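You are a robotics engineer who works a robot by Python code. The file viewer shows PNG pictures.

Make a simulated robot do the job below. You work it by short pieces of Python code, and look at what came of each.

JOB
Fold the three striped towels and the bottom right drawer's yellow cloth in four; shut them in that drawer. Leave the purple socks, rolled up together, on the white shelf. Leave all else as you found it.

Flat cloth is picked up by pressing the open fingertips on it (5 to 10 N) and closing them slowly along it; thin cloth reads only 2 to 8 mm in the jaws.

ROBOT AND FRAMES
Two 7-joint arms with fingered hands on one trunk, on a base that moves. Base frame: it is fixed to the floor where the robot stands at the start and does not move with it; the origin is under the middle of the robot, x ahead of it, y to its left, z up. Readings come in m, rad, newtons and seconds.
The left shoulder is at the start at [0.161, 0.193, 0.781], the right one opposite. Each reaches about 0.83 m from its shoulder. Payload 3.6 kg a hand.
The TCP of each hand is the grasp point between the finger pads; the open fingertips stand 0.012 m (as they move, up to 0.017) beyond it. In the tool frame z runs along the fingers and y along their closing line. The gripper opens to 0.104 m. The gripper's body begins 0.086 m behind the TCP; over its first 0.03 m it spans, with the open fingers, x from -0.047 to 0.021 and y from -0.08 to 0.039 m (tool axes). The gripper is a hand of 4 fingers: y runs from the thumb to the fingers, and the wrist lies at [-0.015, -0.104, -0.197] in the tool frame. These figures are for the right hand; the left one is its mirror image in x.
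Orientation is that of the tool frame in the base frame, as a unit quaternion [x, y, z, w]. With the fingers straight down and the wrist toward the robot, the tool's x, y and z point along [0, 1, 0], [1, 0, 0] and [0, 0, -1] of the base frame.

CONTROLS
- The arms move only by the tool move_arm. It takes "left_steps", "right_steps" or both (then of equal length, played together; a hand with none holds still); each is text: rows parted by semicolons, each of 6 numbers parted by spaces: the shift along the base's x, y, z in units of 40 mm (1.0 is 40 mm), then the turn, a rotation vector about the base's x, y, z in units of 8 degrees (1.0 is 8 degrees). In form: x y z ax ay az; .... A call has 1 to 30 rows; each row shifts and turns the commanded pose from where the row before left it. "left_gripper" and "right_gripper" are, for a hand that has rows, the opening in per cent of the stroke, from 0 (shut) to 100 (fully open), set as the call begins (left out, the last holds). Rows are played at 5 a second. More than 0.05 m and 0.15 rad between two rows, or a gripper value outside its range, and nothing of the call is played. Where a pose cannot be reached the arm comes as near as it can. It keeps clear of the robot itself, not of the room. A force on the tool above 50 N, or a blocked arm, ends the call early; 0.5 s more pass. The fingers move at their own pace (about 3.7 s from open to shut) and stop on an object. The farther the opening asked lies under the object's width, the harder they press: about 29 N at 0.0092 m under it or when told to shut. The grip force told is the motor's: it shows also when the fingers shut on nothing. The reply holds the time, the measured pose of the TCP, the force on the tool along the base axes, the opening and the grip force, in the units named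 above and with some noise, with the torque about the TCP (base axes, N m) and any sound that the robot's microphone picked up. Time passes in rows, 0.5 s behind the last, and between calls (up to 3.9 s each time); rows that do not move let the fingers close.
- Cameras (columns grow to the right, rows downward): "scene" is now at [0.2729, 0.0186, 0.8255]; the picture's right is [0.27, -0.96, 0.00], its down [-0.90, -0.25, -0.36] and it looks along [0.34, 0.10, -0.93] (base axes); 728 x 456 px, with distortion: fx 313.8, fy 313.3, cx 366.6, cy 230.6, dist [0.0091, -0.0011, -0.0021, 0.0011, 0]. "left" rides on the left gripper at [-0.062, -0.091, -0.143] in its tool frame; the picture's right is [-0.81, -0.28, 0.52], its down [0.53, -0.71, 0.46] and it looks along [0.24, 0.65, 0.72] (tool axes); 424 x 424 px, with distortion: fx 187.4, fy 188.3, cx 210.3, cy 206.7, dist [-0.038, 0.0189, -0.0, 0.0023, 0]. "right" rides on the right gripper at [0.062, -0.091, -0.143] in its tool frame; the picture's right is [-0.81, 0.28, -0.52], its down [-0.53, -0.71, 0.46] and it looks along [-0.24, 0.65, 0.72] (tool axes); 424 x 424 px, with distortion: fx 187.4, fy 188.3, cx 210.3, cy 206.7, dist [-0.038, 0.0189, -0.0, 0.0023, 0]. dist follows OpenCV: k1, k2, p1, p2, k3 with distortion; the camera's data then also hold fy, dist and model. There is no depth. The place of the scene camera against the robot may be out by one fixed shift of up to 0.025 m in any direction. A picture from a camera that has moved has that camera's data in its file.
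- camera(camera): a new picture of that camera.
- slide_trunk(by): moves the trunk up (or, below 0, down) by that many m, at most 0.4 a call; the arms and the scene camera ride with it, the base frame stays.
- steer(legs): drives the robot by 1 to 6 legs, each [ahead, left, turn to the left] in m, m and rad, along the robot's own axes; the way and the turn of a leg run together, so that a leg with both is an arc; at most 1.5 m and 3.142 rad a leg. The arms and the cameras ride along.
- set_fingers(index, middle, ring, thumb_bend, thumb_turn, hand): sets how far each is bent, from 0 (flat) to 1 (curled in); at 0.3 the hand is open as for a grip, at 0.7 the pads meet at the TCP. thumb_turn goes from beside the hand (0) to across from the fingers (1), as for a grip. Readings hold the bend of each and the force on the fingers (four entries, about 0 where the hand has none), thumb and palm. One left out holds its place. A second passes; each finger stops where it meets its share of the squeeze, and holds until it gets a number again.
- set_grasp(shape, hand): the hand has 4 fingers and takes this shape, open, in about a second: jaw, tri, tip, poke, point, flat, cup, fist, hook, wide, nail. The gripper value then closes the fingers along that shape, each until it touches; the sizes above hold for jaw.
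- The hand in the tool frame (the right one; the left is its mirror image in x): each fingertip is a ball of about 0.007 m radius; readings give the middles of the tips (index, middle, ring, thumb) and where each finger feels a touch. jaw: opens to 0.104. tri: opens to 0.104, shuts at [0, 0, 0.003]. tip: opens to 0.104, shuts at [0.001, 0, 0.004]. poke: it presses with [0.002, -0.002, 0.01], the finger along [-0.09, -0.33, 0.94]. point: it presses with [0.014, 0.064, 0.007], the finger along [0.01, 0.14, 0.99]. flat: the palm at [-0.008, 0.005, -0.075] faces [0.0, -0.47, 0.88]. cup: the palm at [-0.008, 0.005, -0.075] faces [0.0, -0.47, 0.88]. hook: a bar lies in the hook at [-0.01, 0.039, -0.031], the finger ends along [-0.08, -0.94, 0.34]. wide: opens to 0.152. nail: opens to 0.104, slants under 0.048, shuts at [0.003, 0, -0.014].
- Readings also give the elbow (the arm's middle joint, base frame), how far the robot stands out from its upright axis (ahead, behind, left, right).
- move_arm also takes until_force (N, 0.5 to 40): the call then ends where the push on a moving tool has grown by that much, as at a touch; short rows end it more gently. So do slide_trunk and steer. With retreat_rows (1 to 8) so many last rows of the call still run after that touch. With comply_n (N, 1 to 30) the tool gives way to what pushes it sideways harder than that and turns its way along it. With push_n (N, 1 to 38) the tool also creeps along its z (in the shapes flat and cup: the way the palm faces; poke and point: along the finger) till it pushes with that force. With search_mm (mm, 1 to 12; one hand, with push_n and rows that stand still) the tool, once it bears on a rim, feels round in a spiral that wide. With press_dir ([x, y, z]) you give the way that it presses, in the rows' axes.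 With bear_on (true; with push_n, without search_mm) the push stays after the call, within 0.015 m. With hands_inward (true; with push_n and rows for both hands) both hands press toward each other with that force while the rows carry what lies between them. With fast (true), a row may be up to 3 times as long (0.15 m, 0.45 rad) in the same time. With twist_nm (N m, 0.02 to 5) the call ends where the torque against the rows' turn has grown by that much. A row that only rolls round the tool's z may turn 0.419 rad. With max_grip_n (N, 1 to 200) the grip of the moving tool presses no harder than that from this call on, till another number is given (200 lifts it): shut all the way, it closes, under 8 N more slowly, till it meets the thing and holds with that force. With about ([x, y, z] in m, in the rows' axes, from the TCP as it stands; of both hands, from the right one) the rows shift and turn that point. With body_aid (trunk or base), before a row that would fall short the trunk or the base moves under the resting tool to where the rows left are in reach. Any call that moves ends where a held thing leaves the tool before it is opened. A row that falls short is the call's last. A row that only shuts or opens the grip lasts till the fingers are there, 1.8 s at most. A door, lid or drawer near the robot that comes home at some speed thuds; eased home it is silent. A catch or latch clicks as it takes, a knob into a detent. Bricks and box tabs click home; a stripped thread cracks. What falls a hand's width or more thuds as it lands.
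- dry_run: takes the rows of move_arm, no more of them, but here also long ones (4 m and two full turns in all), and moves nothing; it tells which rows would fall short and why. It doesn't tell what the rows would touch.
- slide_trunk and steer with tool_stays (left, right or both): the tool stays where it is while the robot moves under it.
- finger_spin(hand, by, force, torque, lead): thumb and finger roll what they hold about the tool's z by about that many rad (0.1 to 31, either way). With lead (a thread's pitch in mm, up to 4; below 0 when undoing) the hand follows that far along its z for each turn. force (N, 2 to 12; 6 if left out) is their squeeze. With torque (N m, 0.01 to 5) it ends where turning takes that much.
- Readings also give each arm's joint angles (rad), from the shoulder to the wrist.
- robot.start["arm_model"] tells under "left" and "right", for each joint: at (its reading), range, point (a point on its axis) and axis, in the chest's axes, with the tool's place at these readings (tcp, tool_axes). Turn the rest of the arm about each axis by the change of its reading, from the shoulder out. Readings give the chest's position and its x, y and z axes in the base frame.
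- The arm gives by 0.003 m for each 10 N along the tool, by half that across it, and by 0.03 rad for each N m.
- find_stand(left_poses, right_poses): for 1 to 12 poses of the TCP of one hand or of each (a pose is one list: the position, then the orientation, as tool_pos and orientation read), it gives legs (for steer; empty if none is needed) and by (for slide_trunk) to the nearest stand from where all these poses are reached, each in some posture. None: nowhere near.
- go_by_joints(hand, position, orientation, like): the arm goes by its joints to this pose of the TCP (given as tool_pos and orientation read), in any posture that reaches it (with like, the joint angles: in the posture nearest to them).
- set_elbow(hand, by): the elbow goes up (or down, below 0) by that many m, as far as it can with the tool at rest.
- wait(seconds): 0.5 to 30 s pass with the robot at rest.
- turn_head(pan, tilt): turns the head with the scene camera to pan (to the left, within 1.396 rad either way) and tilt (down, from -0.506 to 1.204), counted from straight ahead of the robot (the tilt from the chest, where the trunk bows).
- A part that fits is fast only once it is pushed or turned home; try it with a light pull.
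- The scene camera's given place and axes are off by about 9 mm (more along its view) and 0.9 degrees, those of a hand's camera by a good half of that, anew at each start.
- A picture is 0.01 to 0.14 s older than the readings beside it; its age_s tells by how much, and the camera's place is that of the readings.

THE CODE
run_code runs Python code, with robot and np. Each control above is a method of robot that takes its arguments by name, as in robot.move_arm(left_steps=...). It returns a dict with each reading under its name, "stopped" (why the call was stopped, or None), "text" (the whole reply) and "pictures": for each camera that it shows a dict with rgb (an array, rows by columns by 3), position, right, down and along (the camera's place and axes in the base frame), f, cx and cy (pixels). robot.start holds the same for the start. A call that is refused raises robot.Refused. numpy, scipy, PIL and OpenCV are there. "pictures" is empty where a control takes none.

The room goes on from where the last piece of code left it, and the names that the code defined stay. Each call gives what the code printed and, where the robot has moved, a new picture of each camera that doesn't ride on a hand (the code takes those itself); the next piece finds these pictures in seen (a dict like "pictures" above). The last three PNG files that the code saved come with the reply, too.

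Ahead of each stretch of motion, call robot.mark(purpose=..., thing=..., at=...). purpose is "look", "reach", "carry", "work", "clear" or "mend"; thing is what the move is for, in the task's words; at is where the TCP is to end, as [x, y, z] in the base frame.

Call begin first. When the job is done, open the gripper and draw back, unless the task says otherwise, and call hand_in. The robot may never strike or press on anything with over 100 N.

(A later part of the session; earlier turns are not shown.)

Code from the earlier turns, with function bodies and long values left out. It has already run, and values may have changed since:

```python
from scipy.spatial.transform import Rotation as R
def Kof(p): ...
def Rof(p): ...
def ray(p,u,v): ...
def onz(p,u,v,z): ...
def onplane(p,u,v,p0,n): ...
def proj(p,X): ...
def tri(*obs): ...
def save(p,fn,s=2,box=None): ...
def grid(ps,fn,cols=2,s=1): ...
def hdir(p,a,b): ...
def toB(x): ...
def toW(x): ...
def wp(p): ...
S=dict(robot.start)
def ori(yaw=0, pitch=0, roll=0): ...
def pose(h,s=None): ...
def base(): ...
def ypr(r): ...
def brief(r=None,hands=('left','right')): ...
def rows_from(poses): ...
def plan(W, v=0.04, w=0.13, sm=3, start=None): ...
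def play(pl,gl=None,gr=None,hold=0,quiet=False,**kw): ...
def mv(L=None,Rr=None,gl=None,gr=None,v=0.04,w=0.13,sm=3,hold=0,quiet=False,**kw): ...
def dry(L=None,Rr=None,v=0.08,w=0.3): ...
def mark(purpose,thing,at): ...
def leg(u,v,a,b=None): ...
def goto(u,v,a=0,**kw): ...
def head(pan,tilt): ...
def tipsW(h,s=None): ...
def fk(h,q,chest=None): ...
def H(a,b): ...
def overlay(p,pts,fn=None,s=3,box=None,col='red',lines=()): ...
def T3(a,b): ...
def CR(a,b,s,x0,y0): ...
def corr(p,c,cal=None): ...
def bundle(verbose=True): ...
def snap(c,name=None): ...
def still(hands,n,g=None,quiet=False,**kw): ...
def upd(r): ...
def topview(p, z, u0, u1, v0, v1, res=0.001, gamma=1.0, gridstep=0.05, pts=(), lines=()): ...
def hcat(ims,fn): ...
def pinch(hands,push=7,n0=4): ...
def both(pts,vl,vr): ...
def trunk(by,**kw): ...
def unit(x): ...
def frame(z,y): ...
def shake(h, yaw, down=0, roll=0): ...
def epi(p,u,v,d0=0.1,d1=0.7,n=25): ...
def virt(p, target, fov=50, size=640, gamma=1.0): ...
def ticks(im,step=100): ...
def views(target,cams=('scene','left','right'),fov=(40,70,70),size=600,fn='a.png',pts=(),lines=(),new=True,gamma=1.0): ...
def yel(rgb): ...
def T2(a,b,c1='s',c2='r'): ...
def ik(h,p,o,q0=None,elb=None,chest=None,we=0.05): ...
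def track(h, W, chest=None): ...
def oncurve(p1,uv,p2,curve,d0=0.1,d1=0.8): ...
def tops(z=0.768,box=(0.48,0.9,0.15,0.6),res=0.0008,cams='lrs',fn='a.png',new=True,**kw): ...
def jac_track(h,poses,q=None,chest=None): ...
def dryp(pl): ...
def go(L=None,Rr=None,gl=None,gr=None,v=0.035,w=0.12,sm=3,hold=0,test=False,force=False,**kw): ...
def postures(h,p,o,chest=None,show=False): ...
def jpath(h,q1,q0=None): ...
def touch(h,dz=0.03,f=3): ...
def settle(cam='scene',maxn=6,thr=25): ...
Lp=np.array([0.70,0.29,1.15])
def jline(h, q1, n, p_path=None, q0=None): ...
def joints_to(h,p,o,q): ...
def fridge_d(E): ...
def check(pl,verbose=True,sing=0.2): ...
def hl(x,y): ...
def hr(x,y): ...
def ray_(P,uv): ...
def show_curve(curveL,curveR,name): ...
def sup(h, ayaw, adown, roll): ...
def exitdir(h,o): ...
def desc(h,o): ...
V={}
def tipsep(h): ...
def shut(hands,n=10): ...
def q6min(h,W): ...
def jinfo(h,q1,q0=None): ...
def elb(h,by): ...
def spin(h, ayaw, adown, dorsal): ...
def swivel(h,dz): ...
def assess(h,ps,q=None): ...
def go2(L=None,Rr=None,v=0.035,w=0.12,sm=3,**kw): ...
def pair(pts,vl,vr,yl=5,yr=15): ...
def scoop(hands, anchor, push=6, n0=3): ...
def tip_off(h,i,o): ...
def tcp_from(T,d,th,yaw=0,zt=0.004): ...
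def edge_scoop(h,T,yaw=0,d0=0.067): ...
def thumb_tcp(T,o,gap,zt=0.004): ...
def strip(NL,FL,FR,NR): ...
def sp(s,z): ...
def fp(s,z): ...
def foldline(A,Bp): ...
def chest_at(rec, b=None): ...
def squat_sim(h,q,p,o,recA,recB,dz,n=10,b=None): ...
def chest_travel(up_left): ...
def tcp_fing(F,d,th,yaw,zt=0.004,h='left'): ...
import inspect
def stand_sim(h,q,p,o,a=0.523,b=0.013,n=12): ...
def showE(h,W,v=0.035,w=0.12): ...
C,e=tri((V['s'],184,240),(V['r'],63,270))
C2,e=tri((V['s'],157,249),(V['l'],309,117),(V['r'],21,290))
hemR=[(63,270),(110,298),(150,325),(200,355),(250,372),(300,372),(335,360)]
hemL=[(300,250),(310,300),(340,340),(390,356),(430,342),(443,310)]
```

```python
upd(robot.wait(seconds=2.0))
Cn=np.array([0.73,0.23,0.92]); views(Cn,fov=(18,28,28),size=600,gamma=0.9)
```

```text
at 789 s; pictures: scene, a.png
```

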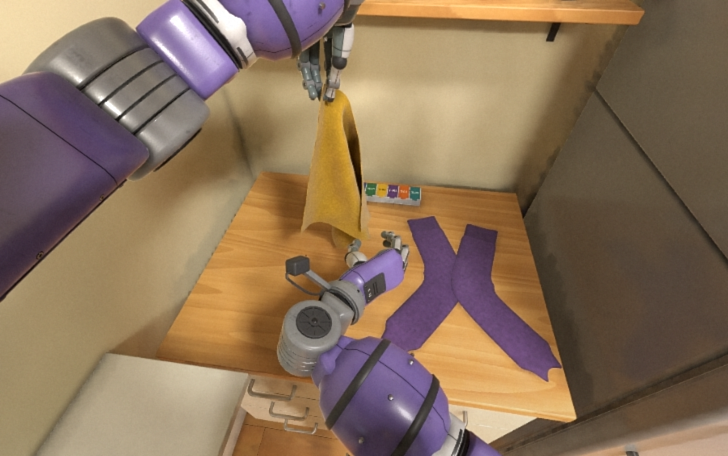

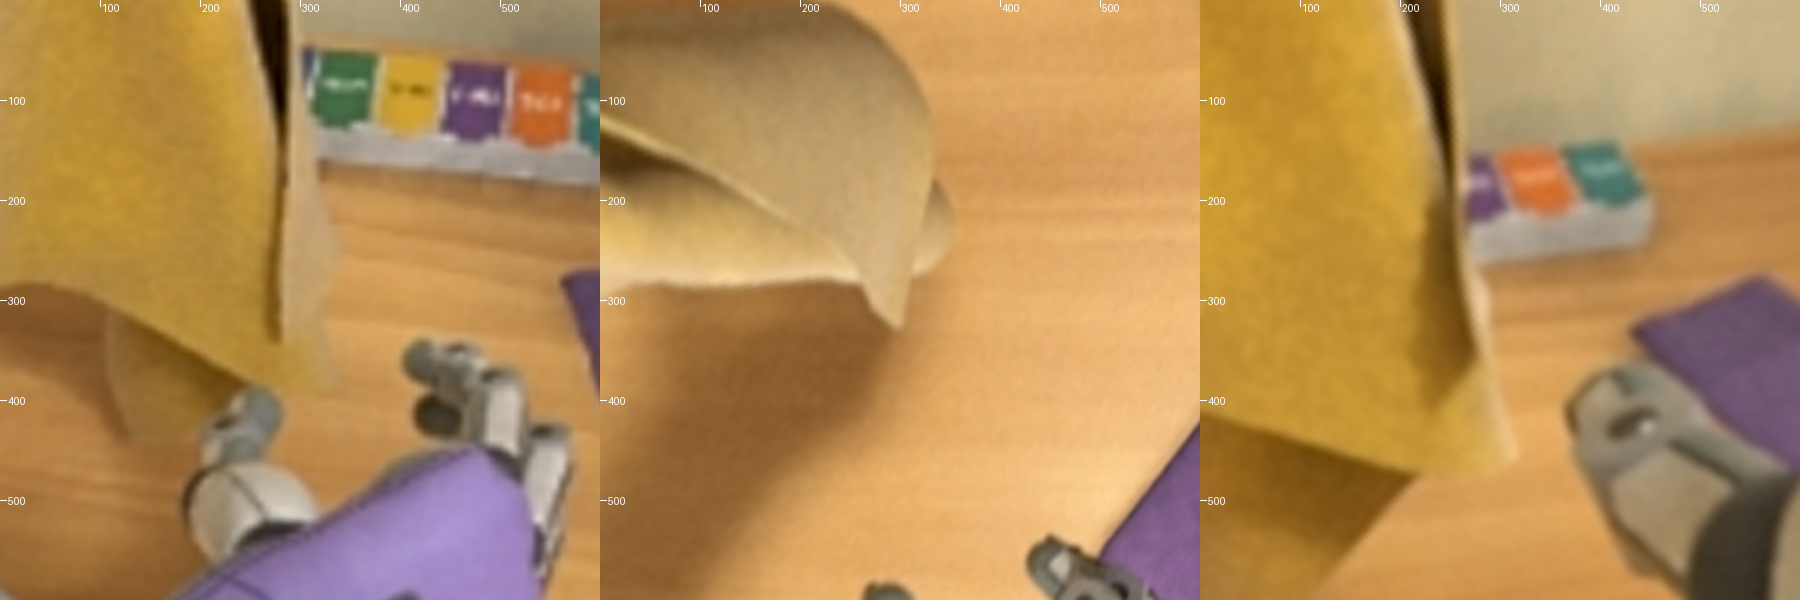

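```python
C,e=tri((V['s'],283,345),(V['l'],300,328),(V['r'],278,362)); print(C,e)
print(tri((V['s'],283,345),(V['l'],300,328)),tri((V['r'],278,362),(V['l'],300,328)))
for px in [(265,305),(235,245),(190,218),(100,168),(0,122)]:
    print('side',px,oncurve(V['l'],px,V['s'],[(283,345),(280,280),(285,200),(290,120),(290,0)])[:1],oncurve(V['l'],px,V['r'],[(278,362),(262,280),(255,200),(254,100),(252,0)])[:1])
for px in [(312,260),(330,180),(330,110)]:
    print('hem',px,oncurve(V['l'],px,V['s'],[(283,345),(315,305),(340,255)])[:1])
print('lobe',tri((V['s'],335,390),(V['l'],352,225),(V['r'],316,458)))
for px in [(200,280),(100,287)]:
    print(px,oncurve(V['l'],px,V['r'],[(0,412),(215,473),(310,465)])[:1])
```

```text
[0.7198 0.234  0.9094] [0.0014, 0.0026, 0.0032]
(array([0.7192, 0.2329, 0.9079]), [0.0012, 0.0012]) (array([0.7203, 0.234 , 0.9106]), [0.0028, 0.0028])
side (265, 305) [(array([0.7317, 0.2358, 0.952 ]), np.float64(0.8))] [(array([0.7299, 0.2387, 0.9353]), np.float64(0.5))]
side (235, 245) [(array([0.7519, 0.2364, 0.9933]), np.float64(0.2))] [(array([0.7512, 0.2389, 0.9806]), np.float64(18.2))]
side (190, 218) [(array([0.7601, 0.2408, 1.0247]), np.float64(11.0))] []
side (100, 168) [] []
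side (0, 122) [] []
hem (312, 260) [(array([0.7414, 0.2282, 0.9012]), np.float64(0.3))]
hem (330, 180) [(array([0.768 , 0.2219, 0.9005]), np.float64(0.4))]
hem (330, 110) [(array([0.7924, 0.2243, 0.8772]), np.float64(0.2))]
lobe (array([0.7511, 0.22  , 0.8498]), [0.0008, 0.0005, 0.0012])
(200, 280) [(array([0.7331, 0.2712, 0.882 ]), np.float64(1.7))]
(100, 287) []
at 789 s; pictures: none, as the robot has not moved
```

```python
oR=shake('right',8,20,4); G=np.array([0.742,0.227,0.925]); z=oR.as_matrix()[:,2]
mark('reach','yellow cloth side corner',G)
W=dict(Rr=[(G-0.045*z,oR),(G,oR)])
if go(**W,test=True):
    go(**W,gr=30,v=[0.025,0.015])
    views(G,fov=(18,28,32),size=600,gamma=0.9,pts=[G])
```

```text
r q [ 0.59 -0.39 -0.7   0.84 -1.37 -1.26  2.96] |q6|>1.26 m j2 0.01 elb [0.34 0.1  1.05] fr 0.27 
test True True
  r q [ 0.6  -0.4  -0.69  0.81 -1.39 -1.26  2.99] |q6|>1.26 m j2 0.00 elb [0.34 0.11 1.06] fr 0.27 
t 791.3 stopped None base [ 0.1916  0.1575 -0.008 ] chest [0.1833 0.1622 1.3054] trunk [-0.523, 0.013]
  right [0.7392 0.2271 0.9259] ypr [-69.8  11.2  69.7] F [-1.3  0.7  1.9] gap 0.0317 grip 0.0 ff [0.1, 0.0, 0.0, 0.1, 0.0, 0.0] elb [0.35 0.1  1.06]
at 792 s; pictures: scene, a.png
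```

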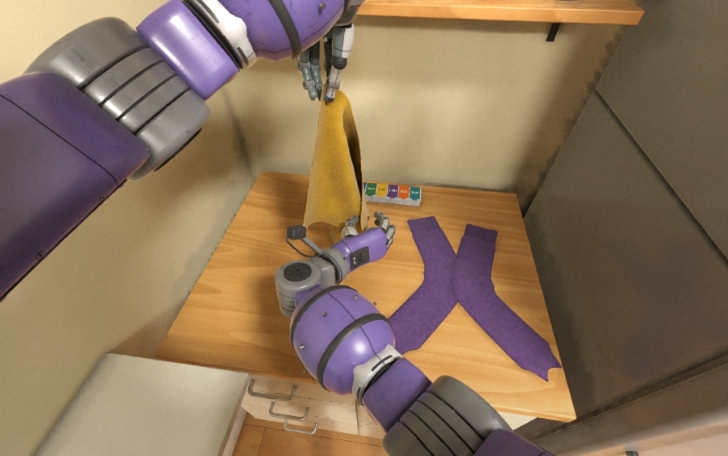

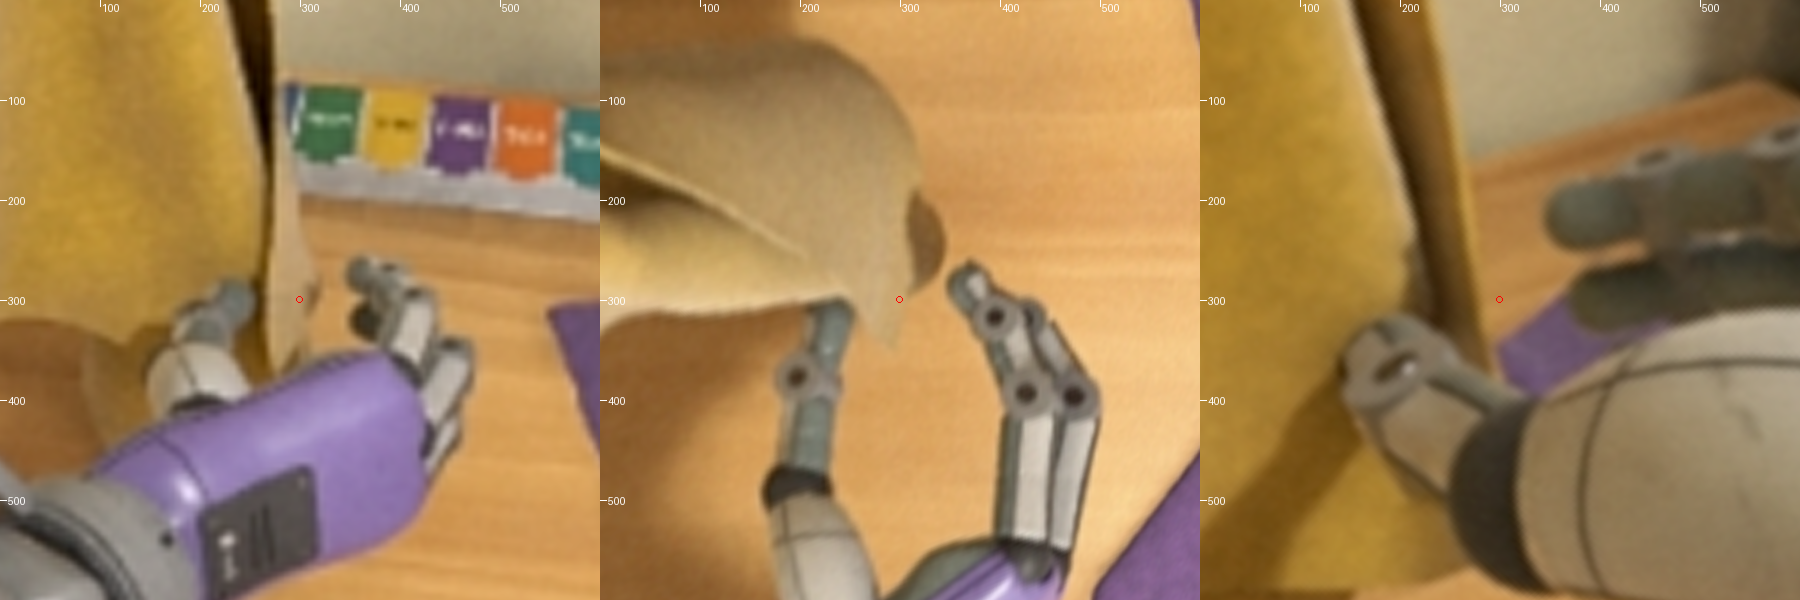

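```python
go(Rr=[((0.744,0.225,0.925),None)],gr=0,hold=6,sm=1,max_grip_n=200)
print(tipsep('right'),tipsep('left'))
views(G,fov=(18,28,32),size=500,gamma=0.9)
Lp,Rp=pair([(0.66,1.09,25)],0.36+0.1275,0.36-0.1275)
go(L=[((0.73,0.38,1.14),ori(20,10,3))]+Lp,Rr=[((0.70,0.20,1.02),R.concatenate([oR,Rp[0][1]]).mean())]+Rp,test=True)
```

```text
r q [ 0.6  -0.4  -0.68  0.8  -1.4  -1.25  3.  ] |q6|>1.25 m j2 0.00 elb [0.34 0.11 1.06] fr 0.35 
DRY: right hand would fall short: row 1 (row 1: the arm would meet the robot's body; short by 0.005 m and 0.0 rad; the last pose is in reach with the trunk moved by -0.05 m; with body_aid the robot looks for a place from which the rows are in reach)
Traceback (most recent call last):
  File "code251", line 2, in <module>
    go(Rr=[((0.744,0.225,0.925),None)],gr=0,hold=6,sm=1,max_grip_n=200)
    ~~^^^^^^^^^^^^^^^^^^^^^^^^^^^^^^^^^^^^^^^^^^^^^^^^^^^^^^^^^^^^^^^^^
  File "code64", line 44, in go
    if not (a and b) and not force: raise RuntimeError('not played')
                                    ^^^^^^^^^^^^^^^^^^^^^^^^^^^^^^^^
RuntimeError: not played
at 792 s; pictures: scene
```

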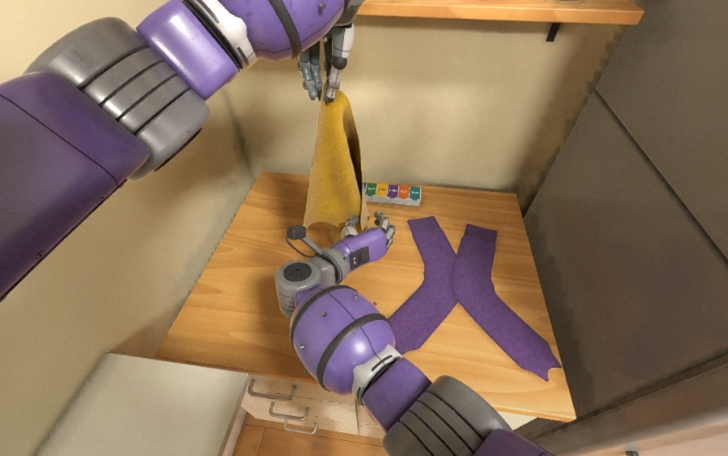

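```python
oR=shake('right',15,20,4)
go(Rr=[((0.743,0.226,0.925),oR)],gr=0,hold=6,sm=1,max_grip_n=200)
print(tipsep('right'),tipsep('left'))
views(G,fov=(18,28,32),size=500,gamma=0.9)
Lp,Rp=pair([(0.66,1.09,25)],0.36+0.1275,0.36-0.1275)
go(L=[((0.73,0.38,1.14),ori(20,10,3))]+Lp,Rr=[((0.70,0.20,1.02),R.concatenate([oR,Rp[0][1]]).mean())]+Rp,test=True)
```

```text
r q [ 0.58 -0.27 -0.83  0.97 -1.24 -1.21  2.93] |q6|>1.21 m j7 0.07 elb [0.34 0.07 1.04] fr 0.31 
t 793.8 stopped None base [ 0.1916  0.1575 -0.008 ] chest [0.184  0.1622 1.3047] trunk [-0.523, 0.013]
  right [0.7437 0.2257 0.9251] ypr [-63.2  11.5  69.6] F [-1.3  1.   2.6] gap 0.0 grip 15.0 ff [0.1, 0.0, 0.1, 0.1, 0.0, 0.0] elb [0.34 0.07 1.04]
[0.014  0.0133 0.0083] [0.0081 0.0059 0.0043]
  l q [ 0.74  1.47 -0.8   2.24  0.32 -0.88  1.31] |q6|>0.88 m j6 0.00 elb [0.25 0.66 1.27] vmax 0.66 zmin 1.20 ['WALL']
  r q [ 0.96  0.22 -1.04  2.05 -0.02 -1.51  0.9 ] |q6|>1.19 m j7 0.12 elb [ 0.43 -0.08  1.09] fr 0.15 
test False True
at 795 s; pictures: scene, a.png
```

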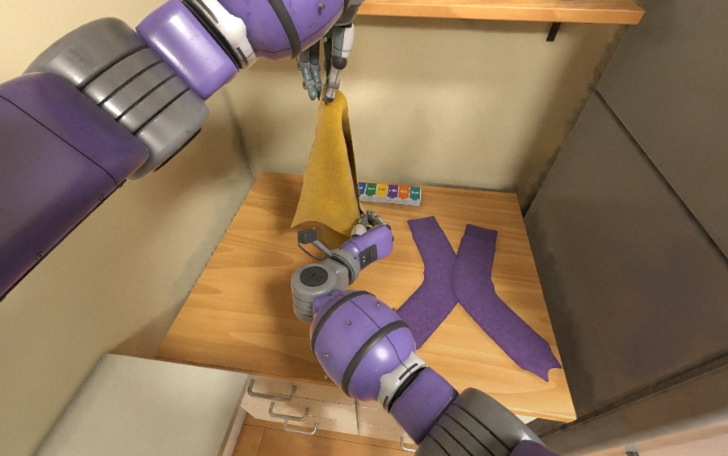

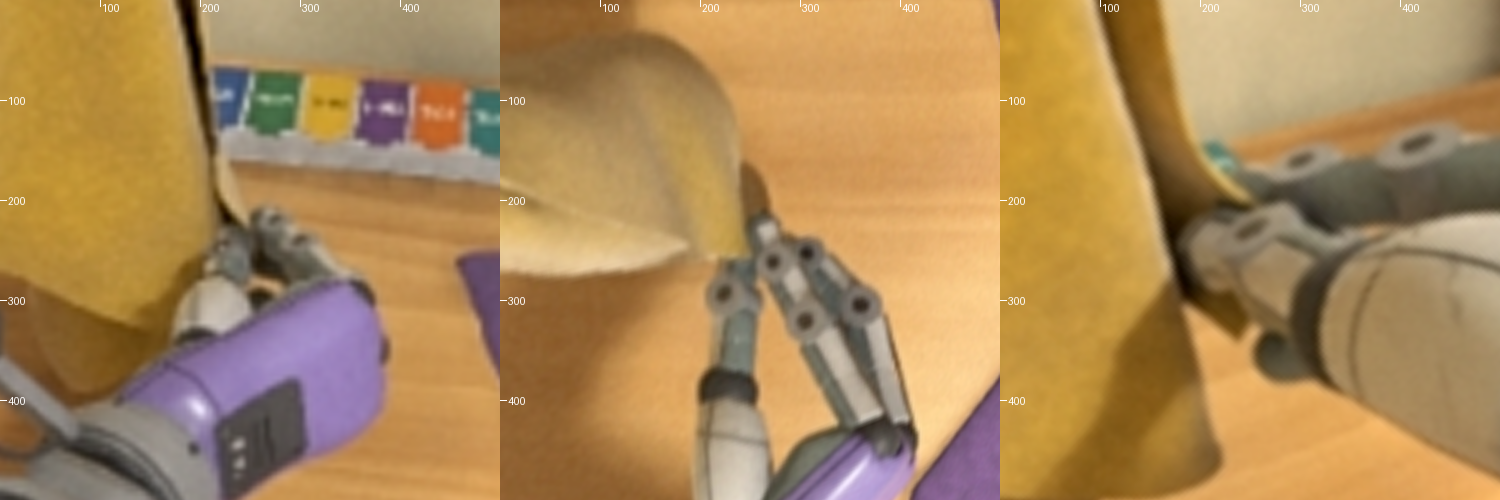

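```python
oRm=R.concatenate([oR,Rp[0][1]]).mean()
for pl_,ol_ in [((0.75,0.36,1.14),ori(10,22,0)),((0.76,0.38,1.12),ori(10,25,0)),((0.78,0.40,1.12),ori(10,28,0))]:
    pl=plan({'left':[(pl_,ol_)]},0.035,0.12,3); a=assess('left',pl['left']); print(pl_,a)
```

```text
(0.75, 0.36, 1.14) {'vmax': np.float64(0.5650137036182908), 'fr': np.float64(0.45931742219858873), 'q6': np.float64(1.4469937773062544), 'err': np.float64(1.870129138073401e-05), 'q': array([ 1.1974,  0.8224, -0.9309,  1.9995,  0.3767, -1.447 ,  1.0893]), 'e': array([0.4127, 0.565 , 1.1957])}
(0.76, 0.38, 1.12) {'vmax': np.float64(0.5769959187327688), 'fr': np.float64(0.4600623347605224), 'q6': np.float64(1.320817279499122), 'err': np.float64(2.8085132639547383e-05), 'q': array([ 1.1411,  0.8763, -0.9533,  1.977 ,  0.2991, -1.3208,  1.1259]), 'e': array([0.3969, 0.577 , 1.1905])}
(0.78, 0.4, 1.12) {'vmax': np.float64(0.5817761956071252), 'fr': np.float64(0.4608058890362763), 'q6': np.float64(1.2113466717698382), 'err': np.float64(3.3438106255144176e-05), 'q': array([ 1.1336,  0.8984, -0.9559,  1.9106,  0.2588, -1.2113,  1.1268]), 'e': array([0.392 , 0.5818, 1.1919])}
at 795 s; pictures: none, as the robot has not moved
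```

```python
mark('work','yellow cloth: spread by two corners',(0.66,0.4875,1.09))
go(L=[((0.75,0.345,1.14),ori(10,24,0))],Rr=[((0.71,0.18,1.01),oRm)])
elb('left',-0.15)
print(go(L=Lp,Rr=Rp,test=True))
```

```text
l q [ 1.21  0.8  -0.97  2.02  0.32 -1.46  1.13] |q6|>1.46 m j6 0.01 elb [0.42 0.56 1.19] vmax 0.56 zmin 1.19 
  r q [ 0.59  0.23 -0.94  1.83 -0.66 -1.17  1.76] |q6|>1.16 m j7 0.12 elb [ 0.34 -0.08  1.02] fr 0.17 
t 797.5 stopped None base [ 0.1916  0.1575 -0.008 ] chest [0.1834 0.1623 1.3052] trunk [-0.523, 0.013]
  left [0.7493 0.3445 1.1401] ypr [ 9.8 23.9 -0.1] F [1.1 0.1 0. ] gap 0.0 grip 29.3 ff [0.0, 0.1, 0.0, 0.0, 0.1, 0.0] elb [0.42 0.56 1.19]
  right [0.7089 0.1807 1.0091] ypr [-12.9  34.4  35.4] F [-1.4  0.1  2.5] gap 0.0 grip 29.5 ff [0.0, 0.1, 0.0, 0.0, 0.1, 0.0] elb [ 0.37 -0.1   1.05]
left elbow [0.398 0.4   1.059] [0.754, 0.173, -0.194, 2.016, -0.091, -1.55, 0.349] None
  l q [ 0.3   0.45  0.28  2.24  0.41 -1.33  0.14] |q6|>1.33 m j4 0.28 elb [0.27 0.5  1.03] vmax 0.50 zmin 1.03 
  r q [ 1.13  0.3  -1.21  2.05  0.08 -1.5   1.1 ] |q6|>1.29 m j4 0.47 elb [ 0.46 -0.1   1.13] fr 0.12 
test True True
True
at 800 s; pictures: scene
```

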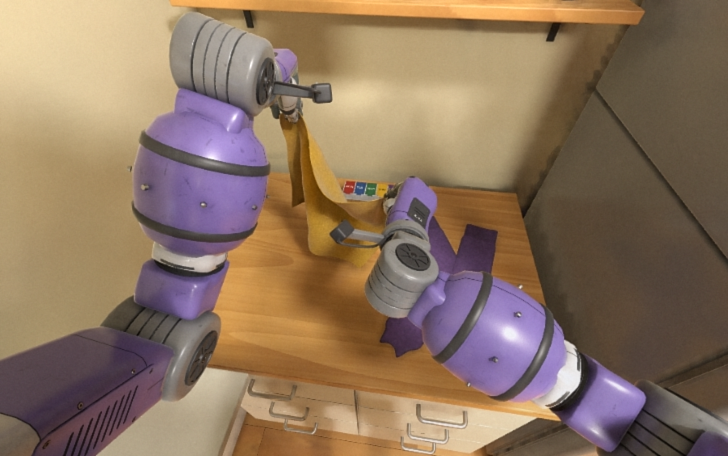

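```python
go2(L=Lp,Rr=Rp)
if 'leant' not in S['text']:
    settle(maxn=3); views((0.67,0.36,0.97),fov=(55,90,90),size=600,gamma=0.9)
```

```text
l q [ 0.3   0.45  0.28  2.24  0.41 -1.33  0.14] |q6|>1.33 m j4 0.28 elb [0.27 0.5  1.03] vmax 0.50 zmin 1.03 
  r q [ 1.13  0.3  -1.21  2.05  0.08 -1.5   1.1 ] |q6|>1.29 m j4 0.47 elb [ 0.46 -0.1   1.13] fr 0.12 
t 802.6 stopped None base [ 0.1916  0.1575 -0.008 ] chest [0.1834 0.1622 1.3053] trunk [-0.523, 0.013]
  left [0.6596 0.486  1.0901] ypr [ 5.1 24.8 -0.2] F [ 1.2 -3.7  0.5] gap 0.0 grip 29.2 ff [0.0, 0.0, 0.0, 0.0, 0.0, 0.0] elb [0.27 0.5  1.03]
  right [0.6593 0.233  1.0897] ypr [15.2 25.  -0.1] F [0.  2.2 0.9] gap 0.0 grip 29.0 ff [0.0, 0.0, 0.1, 0.0, 0.0, 0.0] elb [ 0.46 -0.1   1.13]
moving px 353
moving px 0
at 805 s; pictures: scene, a.png
```

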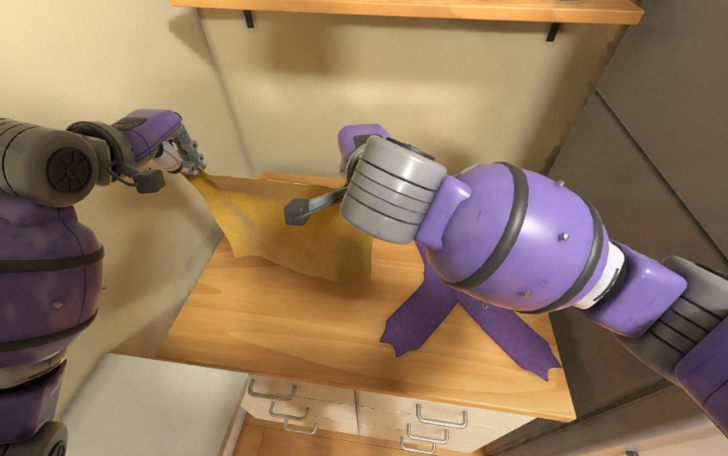

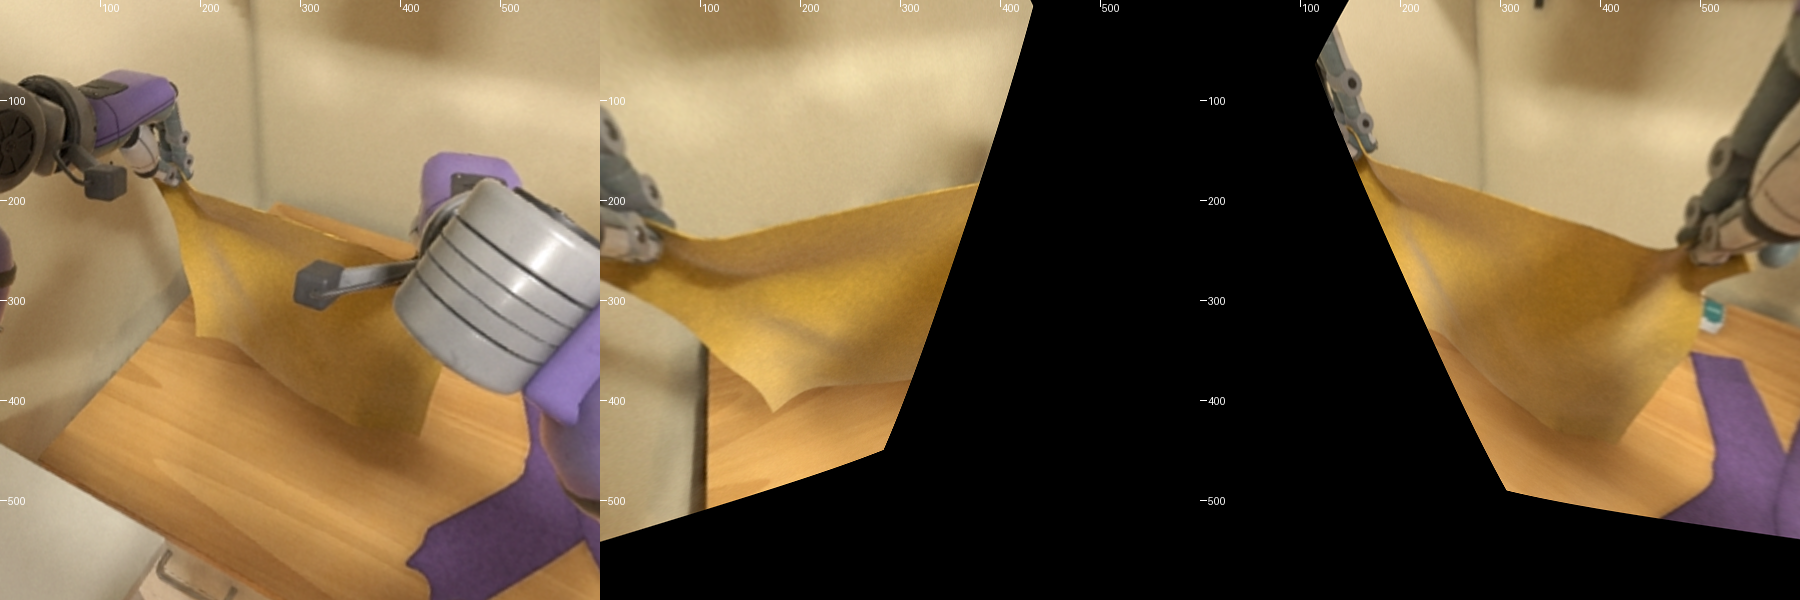

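```python
print(tri((V['s'],196,336),(V['l'],174,411))); print(tri((V['s'],418,437),(V['r'],420,443)))
vl,vr=0.484,0.236
Lp,Rp=pair([(0.645,1.03,25),(0.65,1.0,25),(0.69,0.965,25),(0.805,0.89,25),(0.84,0.935,25)],vl,vr)
go2(L=Lp,Rr=Rp,test=True)
```

```text
(array([0.6675, 0.5096, 0.8345]), [0.0008, 0.0008])
(array([0.6622, 0.2057, 0.8341]), [0.0022, 0.0022])
  l q [ 0.68  0.3   0.01  1.2   0.29 -0.64 -0.03] |q6|>0.61 m j4 0.27 elb [0.37 0.45 1.05] vmax 0.50 zmin 1.01 
  r q [ 1.17  0.04 -1.33  0.92  0.01 -0.63  1.18] |q6|>0.63 m j2 0.44 elb [ 0.47 -0.02  1.14] fr 0.12 
test True True
at 805 s; pictures: scene
```

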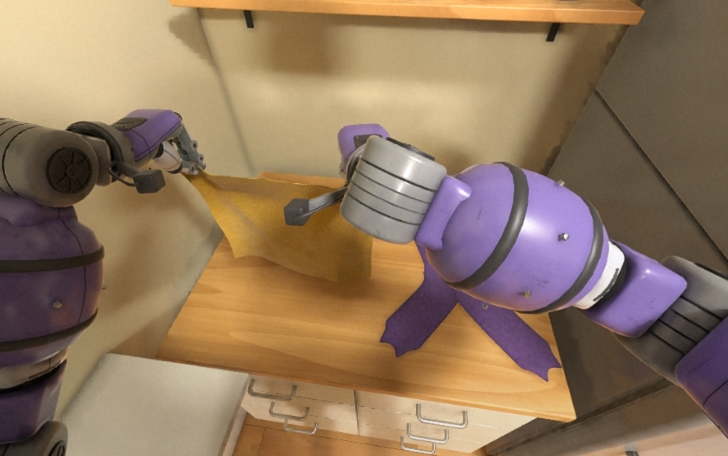

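```python
vl,vr=0.49,0.241
mark('work','yellow cloth: first fold',(0.83,vl,0.915))
Lp,Rp=pair([(0.65,1.02,25),(0.69,0.965,25),(0.805,0.88,25),(0.83,0.915,25)],vl,vr)
go2(L=Lp,Rr=Rp,v=0.028)
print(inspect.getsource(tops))
tops(0.762,(0.45,0.95,0.1,0.62),cams=('scene','left','right'))
```

```text
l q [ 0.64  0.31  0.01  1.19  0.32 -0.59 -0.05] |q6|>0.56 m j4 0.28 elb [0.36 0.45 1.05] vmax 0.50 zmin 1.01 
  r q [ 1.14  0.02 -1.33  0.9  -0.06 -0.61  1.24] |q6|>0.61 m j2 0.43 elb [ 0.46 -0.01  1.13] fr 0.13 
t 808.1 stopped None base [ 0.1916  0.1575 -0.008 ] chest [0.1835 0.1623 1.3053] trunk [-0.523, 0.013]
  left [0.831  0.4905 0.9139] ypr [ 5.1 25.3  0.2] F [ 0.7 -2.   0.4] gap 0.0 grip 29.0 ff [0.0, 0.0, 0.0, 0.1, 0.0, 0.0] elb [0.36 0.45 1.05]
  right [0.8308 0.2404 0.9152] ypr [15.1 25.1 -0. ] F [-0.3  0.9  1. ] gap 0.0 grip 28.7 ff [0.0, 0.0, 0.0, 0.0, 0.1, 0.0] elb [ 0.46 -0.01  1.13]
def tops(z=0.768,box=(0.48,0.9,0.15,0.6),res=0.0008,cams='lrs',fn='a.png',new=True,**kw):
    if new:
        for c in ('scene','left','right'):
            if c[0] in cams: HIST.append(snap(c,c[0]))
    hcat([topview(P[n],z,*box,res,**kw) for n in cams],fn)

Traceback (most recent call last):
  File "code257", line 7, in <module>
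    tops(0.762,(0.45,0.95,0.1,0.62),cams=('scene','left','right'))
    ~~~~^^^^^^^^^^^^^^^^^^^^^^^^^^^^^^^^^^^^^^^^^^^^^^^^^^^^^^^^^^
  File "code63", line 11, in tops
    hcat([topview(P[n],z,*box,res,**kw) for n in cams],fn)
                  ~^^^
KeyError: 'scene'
at 808 s; pictures: scene
```

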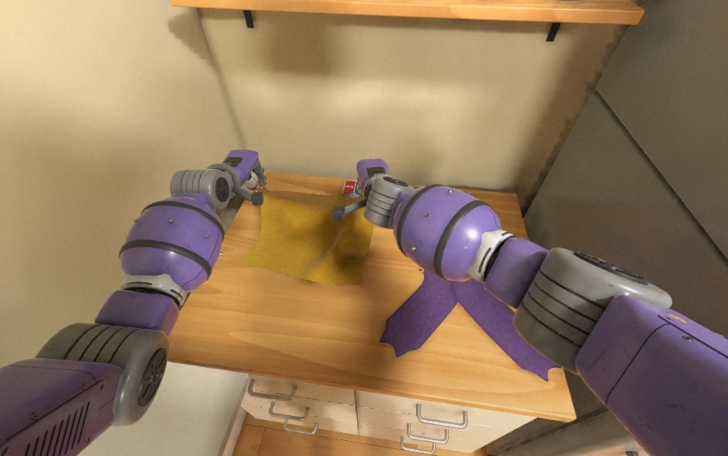

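```python
tops(0.762,(0.52,0.9,0.12,0.6),cams='s',res=0.0006)
views((0.72,0.36,0.8),fov=(45,90,90),size=600,fn='b.png')
```

```text
at 808 s; pictures: a.png, b.png
```

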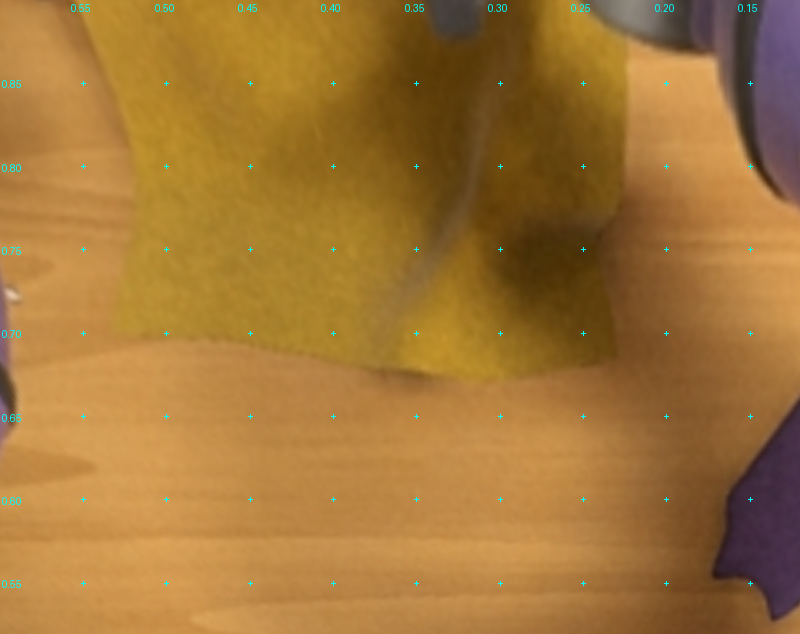

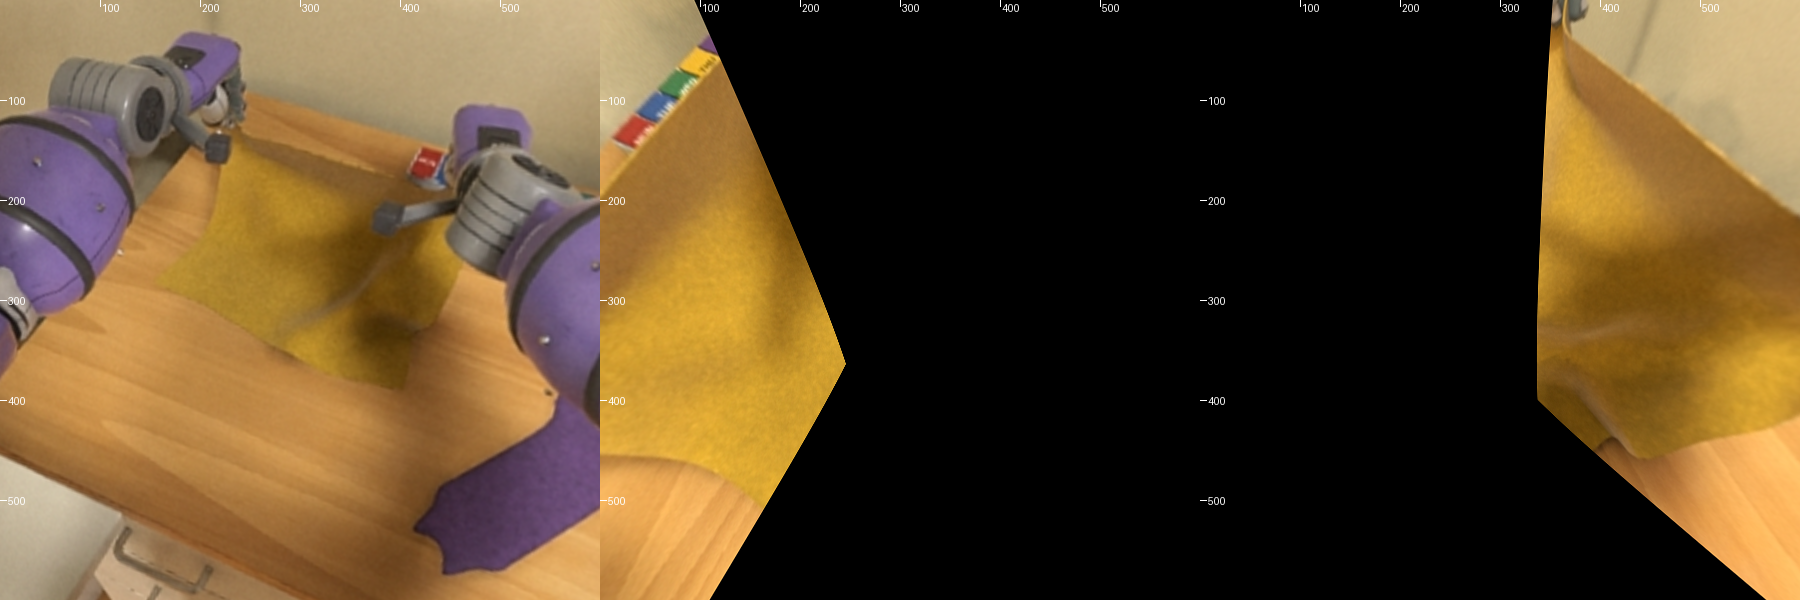

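```python
go(L=[((0.84,0.492,0.915),None)],Rr=[((0.858,0.242,0.918),None)],v=0.012)
tops(0.762,(0.52,0.9,0.12,0.6),cams='s',res=0.0006)
```

```text
l q [ 0.68  0.31 -0.    1.13  0.32 -0.56 -0.06] |q6|>0.56 m j2 0.71 elb [0.37 0.45 1.06] vmax 0.45 zmin 1.05 
  r q [ 1.19 -0.08 -1.32  0.64 -0.02 -0.47  1.19] |q6|>0.47 m j2 0.32 elb [0.47 0.02 1.15] fr 0.22 
t 809.7 stopped None base [ 0.1916  0.1575 -0.008 ] chest [0.1835 0.1622 1.3052] trunk [-0.523, 0.013]
  left [0.8391 0.492  0.9156] ypr [ 5.1 25.3  0.2] F [ 0.9 -1.8  0.4] gap 0.0 grip 29.1 ff [0.0, 0.0, 0.1, 0.1, 0.0, 0.0] elb [0.37 0.45 1.06]
  right [0.8577 0.2416 0.9181] ypr [15.1 25.1 -0. ] F [-0.4  1.1  1.2] gap 0.0 grip 28.8 ff [0.0, 0.0, 0.0, 0.0, 0.0, 0.0] elb [0.47 0.02 1.15]
at 810 s; pictures: scene, a.png
```

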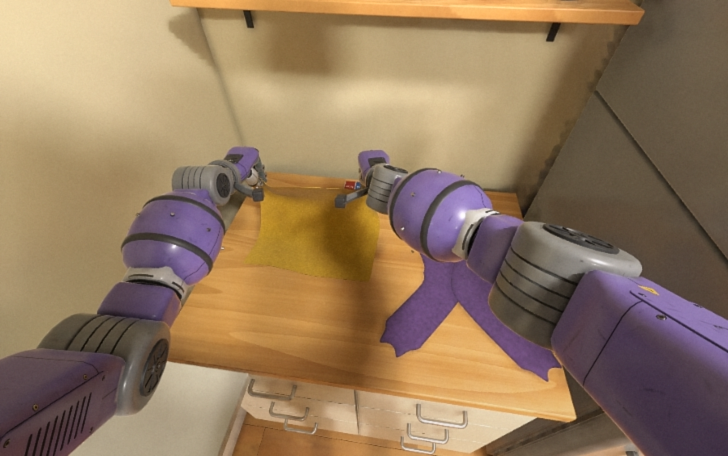

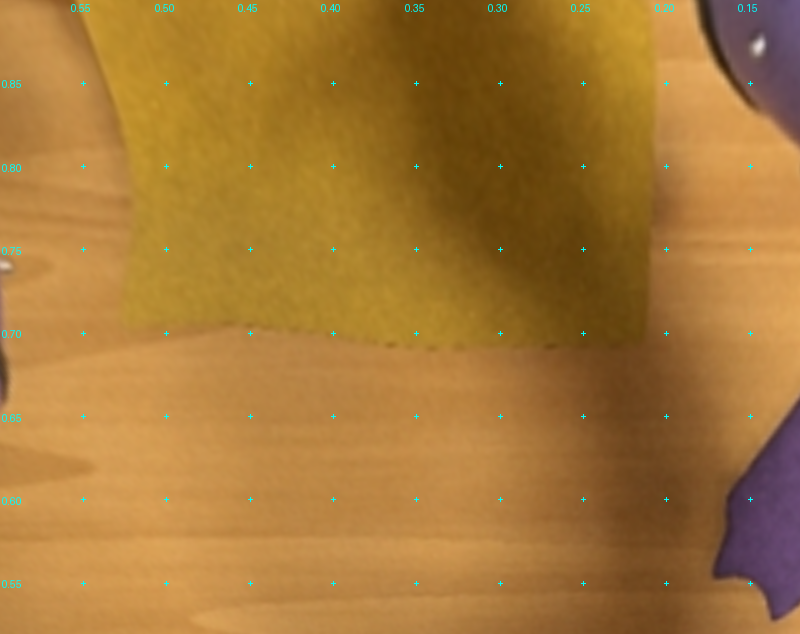

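```python
def pair2(pts,vl,vr,dl=0,dr=0,yl=5,yr=15):
    return [((u+dl,vl,z),ori(yl,p,0)) for u,z,p in pts],[((u+dr,vr,z),ori(yr,p,0)) for u,z,p in pts]
Lp,Rp=pair2([(0.112,0.875,27),(0.07,0.836,30),(0.034,0.79,30)],0.493,0.241,0.705,0.693,yl=3,yr=12)
if go2(L=Lp,Rr=Rp,v=0.022,test=True) or True:
    go2(L=Lp,Rr=Rp,v=0.022)
    tops(0.765,(0.58,0.92,0.14,0.58),cams='slr',res=0.0007)
```

```text
l q [ 0.35  0.39 -0.12  1.1   0.56 -0.1  -0.14] |q6|>0.10 m j2 0.72 elb [0.28 0.47 1.02] vmax 0.47 zmin 1.02 ['SING']
  r q [ 0.83  0.02 -1.42  0.9  -0.74 -0.71  1.82] |q6|>0.50 m j2 0.34 elb [ 0.39 -0.01  1.06] fr 0.21 
test False True
  l q [ 0.35  0.39 -0.12  1.1   0.56 -0.1  -0.14] |q6|>0.10 m j2 0.72 elb [0.28 0.47 1.02] vmax 0.47 zmin 1.02 ['SING']
  r q [ 0.83  0.02 -1.42  0.9  -0.74 -0.71  1.82] |q6|>0.50 m j2 0.34 elb [ 0.39 -0.01  1.06] fr 0.21 
Traceback (most recent call last):
  File "code260", line 6, in <module>
    go2(L=Lp,Rr=Rp,v=0.022)
    ~~~^^^^^^^^^^^^^^^^^^^^
  File "code127", line 28, in go2
    return go(L=L,Rr=Rr,v=v,w=w,sm=sm,**kw)
  File "code64", line 44, in go
    if not (a and b) and not force: raise RuntimeError('not played')
                                    ^^^^^^^^^^^^^^^^^^^^^^^^^^^^^^^^
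RuntimeError: not played
at 810 s; pictures: scene
```

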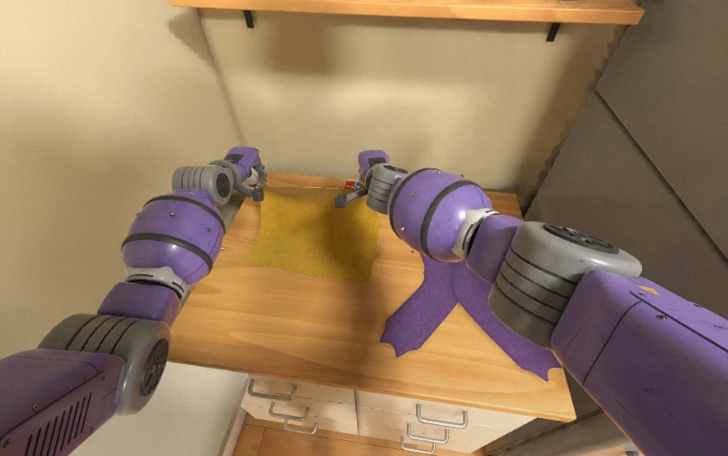

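```python
Lp,Rp=pair2([(0.112,0.875,24),(0.07,0.836,23),(0.034,0.79,22)],0.493,0.241,0.705,0.693,yl=7,yr=12)
go2(L=Lp,Rr=Rp,v=0.022)
tops(0.765,(0.58,0.92,0.14,0.58),cams='slr',res=0.0007)
```

```text
l q [ 0.37  0.28  0.04  1.17  0.3  -0.36 -0.03] |q6|>0.36 m j2 0.69 elb [0.29 0.44 1.01] vmax 0.45 zmin 1.01 
  r q [ 0.88  0.03 -1.43  0.94 -0.42 -0.71  1.58] |q6|>0.50 m j2 0.34 elb [ 0.41 -0.01  1.07] fr 0.21 
t 812.3 stopped None base [ 0.1916  0.1575 -0.008 ] chest [0.1831 0.162  1.3053] trunk [-0.523, 0.013]
  left [0.7396 0.4928 0.7903] ypr [ 6.9 22.4 -0.1] F [ 1.5 -1.5  2.7] gap 0.0 grip 28.4 ff [0.0, 0.0, 0.0, 0.0, 0.1, 0.1] elb [0.29 0.44 1.01]
  right [0.7267 0.2411 0.7911] ypr [11.9 22.  -0.2] F [0.9 0.6 4.8] gap 0.0 grip 28.9 ff [0.0, 0.0, 0.1, 0.0, 0.0, 0.1] elb [ 0.41 -0.01  1.07]
at 812 s; pictures: scene, a.png
```

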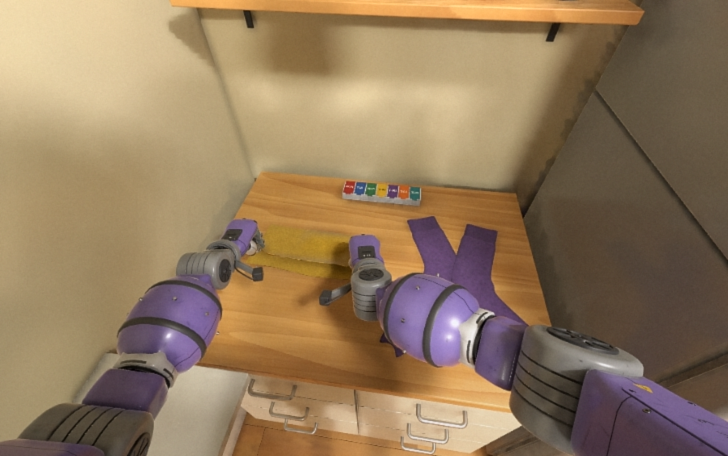

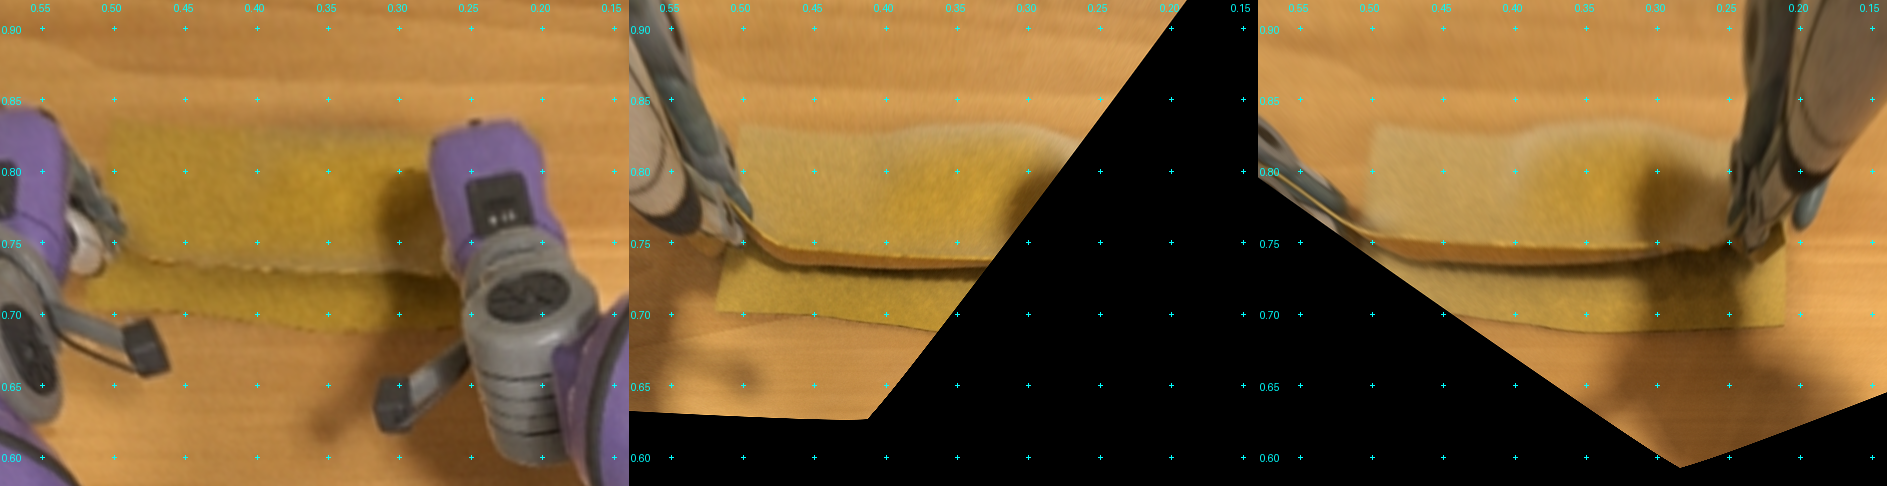

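```python
mark('clear','yellow cloth: let go of the corners',(0.685,0.493,0.79))
pL,oL=pose('left'); pR,oR=pose('right')
still(['left','right'],3,g=35)
go(L=[(pL+[-0.05,0,0.002],None)],Rr=[(pR+[-0.05,0,0.002],None)],v=0.012)
tops(0.765,(0.58,0.92,0.14,0.58),cams='slr',res=0.0007)
views((0.7,0.36,0.78),fov=(40,80,80),size=600,fn='b.png',new=False)
```

```text
t 814.3 stopped None base [ 0.1916  0.1575 -0.008 ] chest [0.1836 0.1621 1.3051] trunk [-0.523, 0.013]
  left [0.7393 0.4937 0.7898] ypr [ 6.9 22.2 -0.1] F [ 1.  -0.2  0.3] gap 0.0356 grip 0.1 ff [0.0, 0.1, 0.1, 0.0, 0.0, 0.0] elb [0.29 0.44 1.01]
  right [0.7267 0.241  0.7911] ypr [12.  21.7 -0.1] F [-0.6 -1.   1.2] gap 0.0385 grip 0.0 ff [0.0, 0.0, 0.1, 0.0, 0.0, 0.0] elb [ 0.41 -0.02  1.07]
  l q [ 0.19  0.29  0.09  1.39  0.3  -0.4  -0.01] |q6|>0.35 m j2 0.69 elb [0.24 0.44 1.  ] vmax 0.44 zmin 1.00 
  r q [ 0.83  0.13 -1.49  1.2  -0.42 -0.89  1.58] |q6|>0.74 m j2 0.45 elb [ 0.39 -0.05  1.06] fr 0.19 
t 816.2 stopped None base [ 0.1916  0.1575 -0.008 ] chest [0.1836 0.1622 1.3051] trunk [-0.523, 0.013]
  left [0.689  0.4922 0.7922] ypr [ 6.9 22.2 -0.1] F [ 1.  -0.2  0.2] gap 0.0356 grip 0.1 ff [0.0, 0.0, 0.0, 0.0, 0.0, 0.1] elb [0.24 0.44 1.  ]
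  right [0.677  0.241  0.7918] ypr [12.  21.7 -0.1] F [-0.2 -1.1  1.4] gap 0.0385 grip 0.0 ff [0.0, 0.0, 0.0, 0.1, 0.0, 0.0] elb [ 0.39 -0.04  1.05]
at 816 s; pictures: scene, a.png, b.png
```

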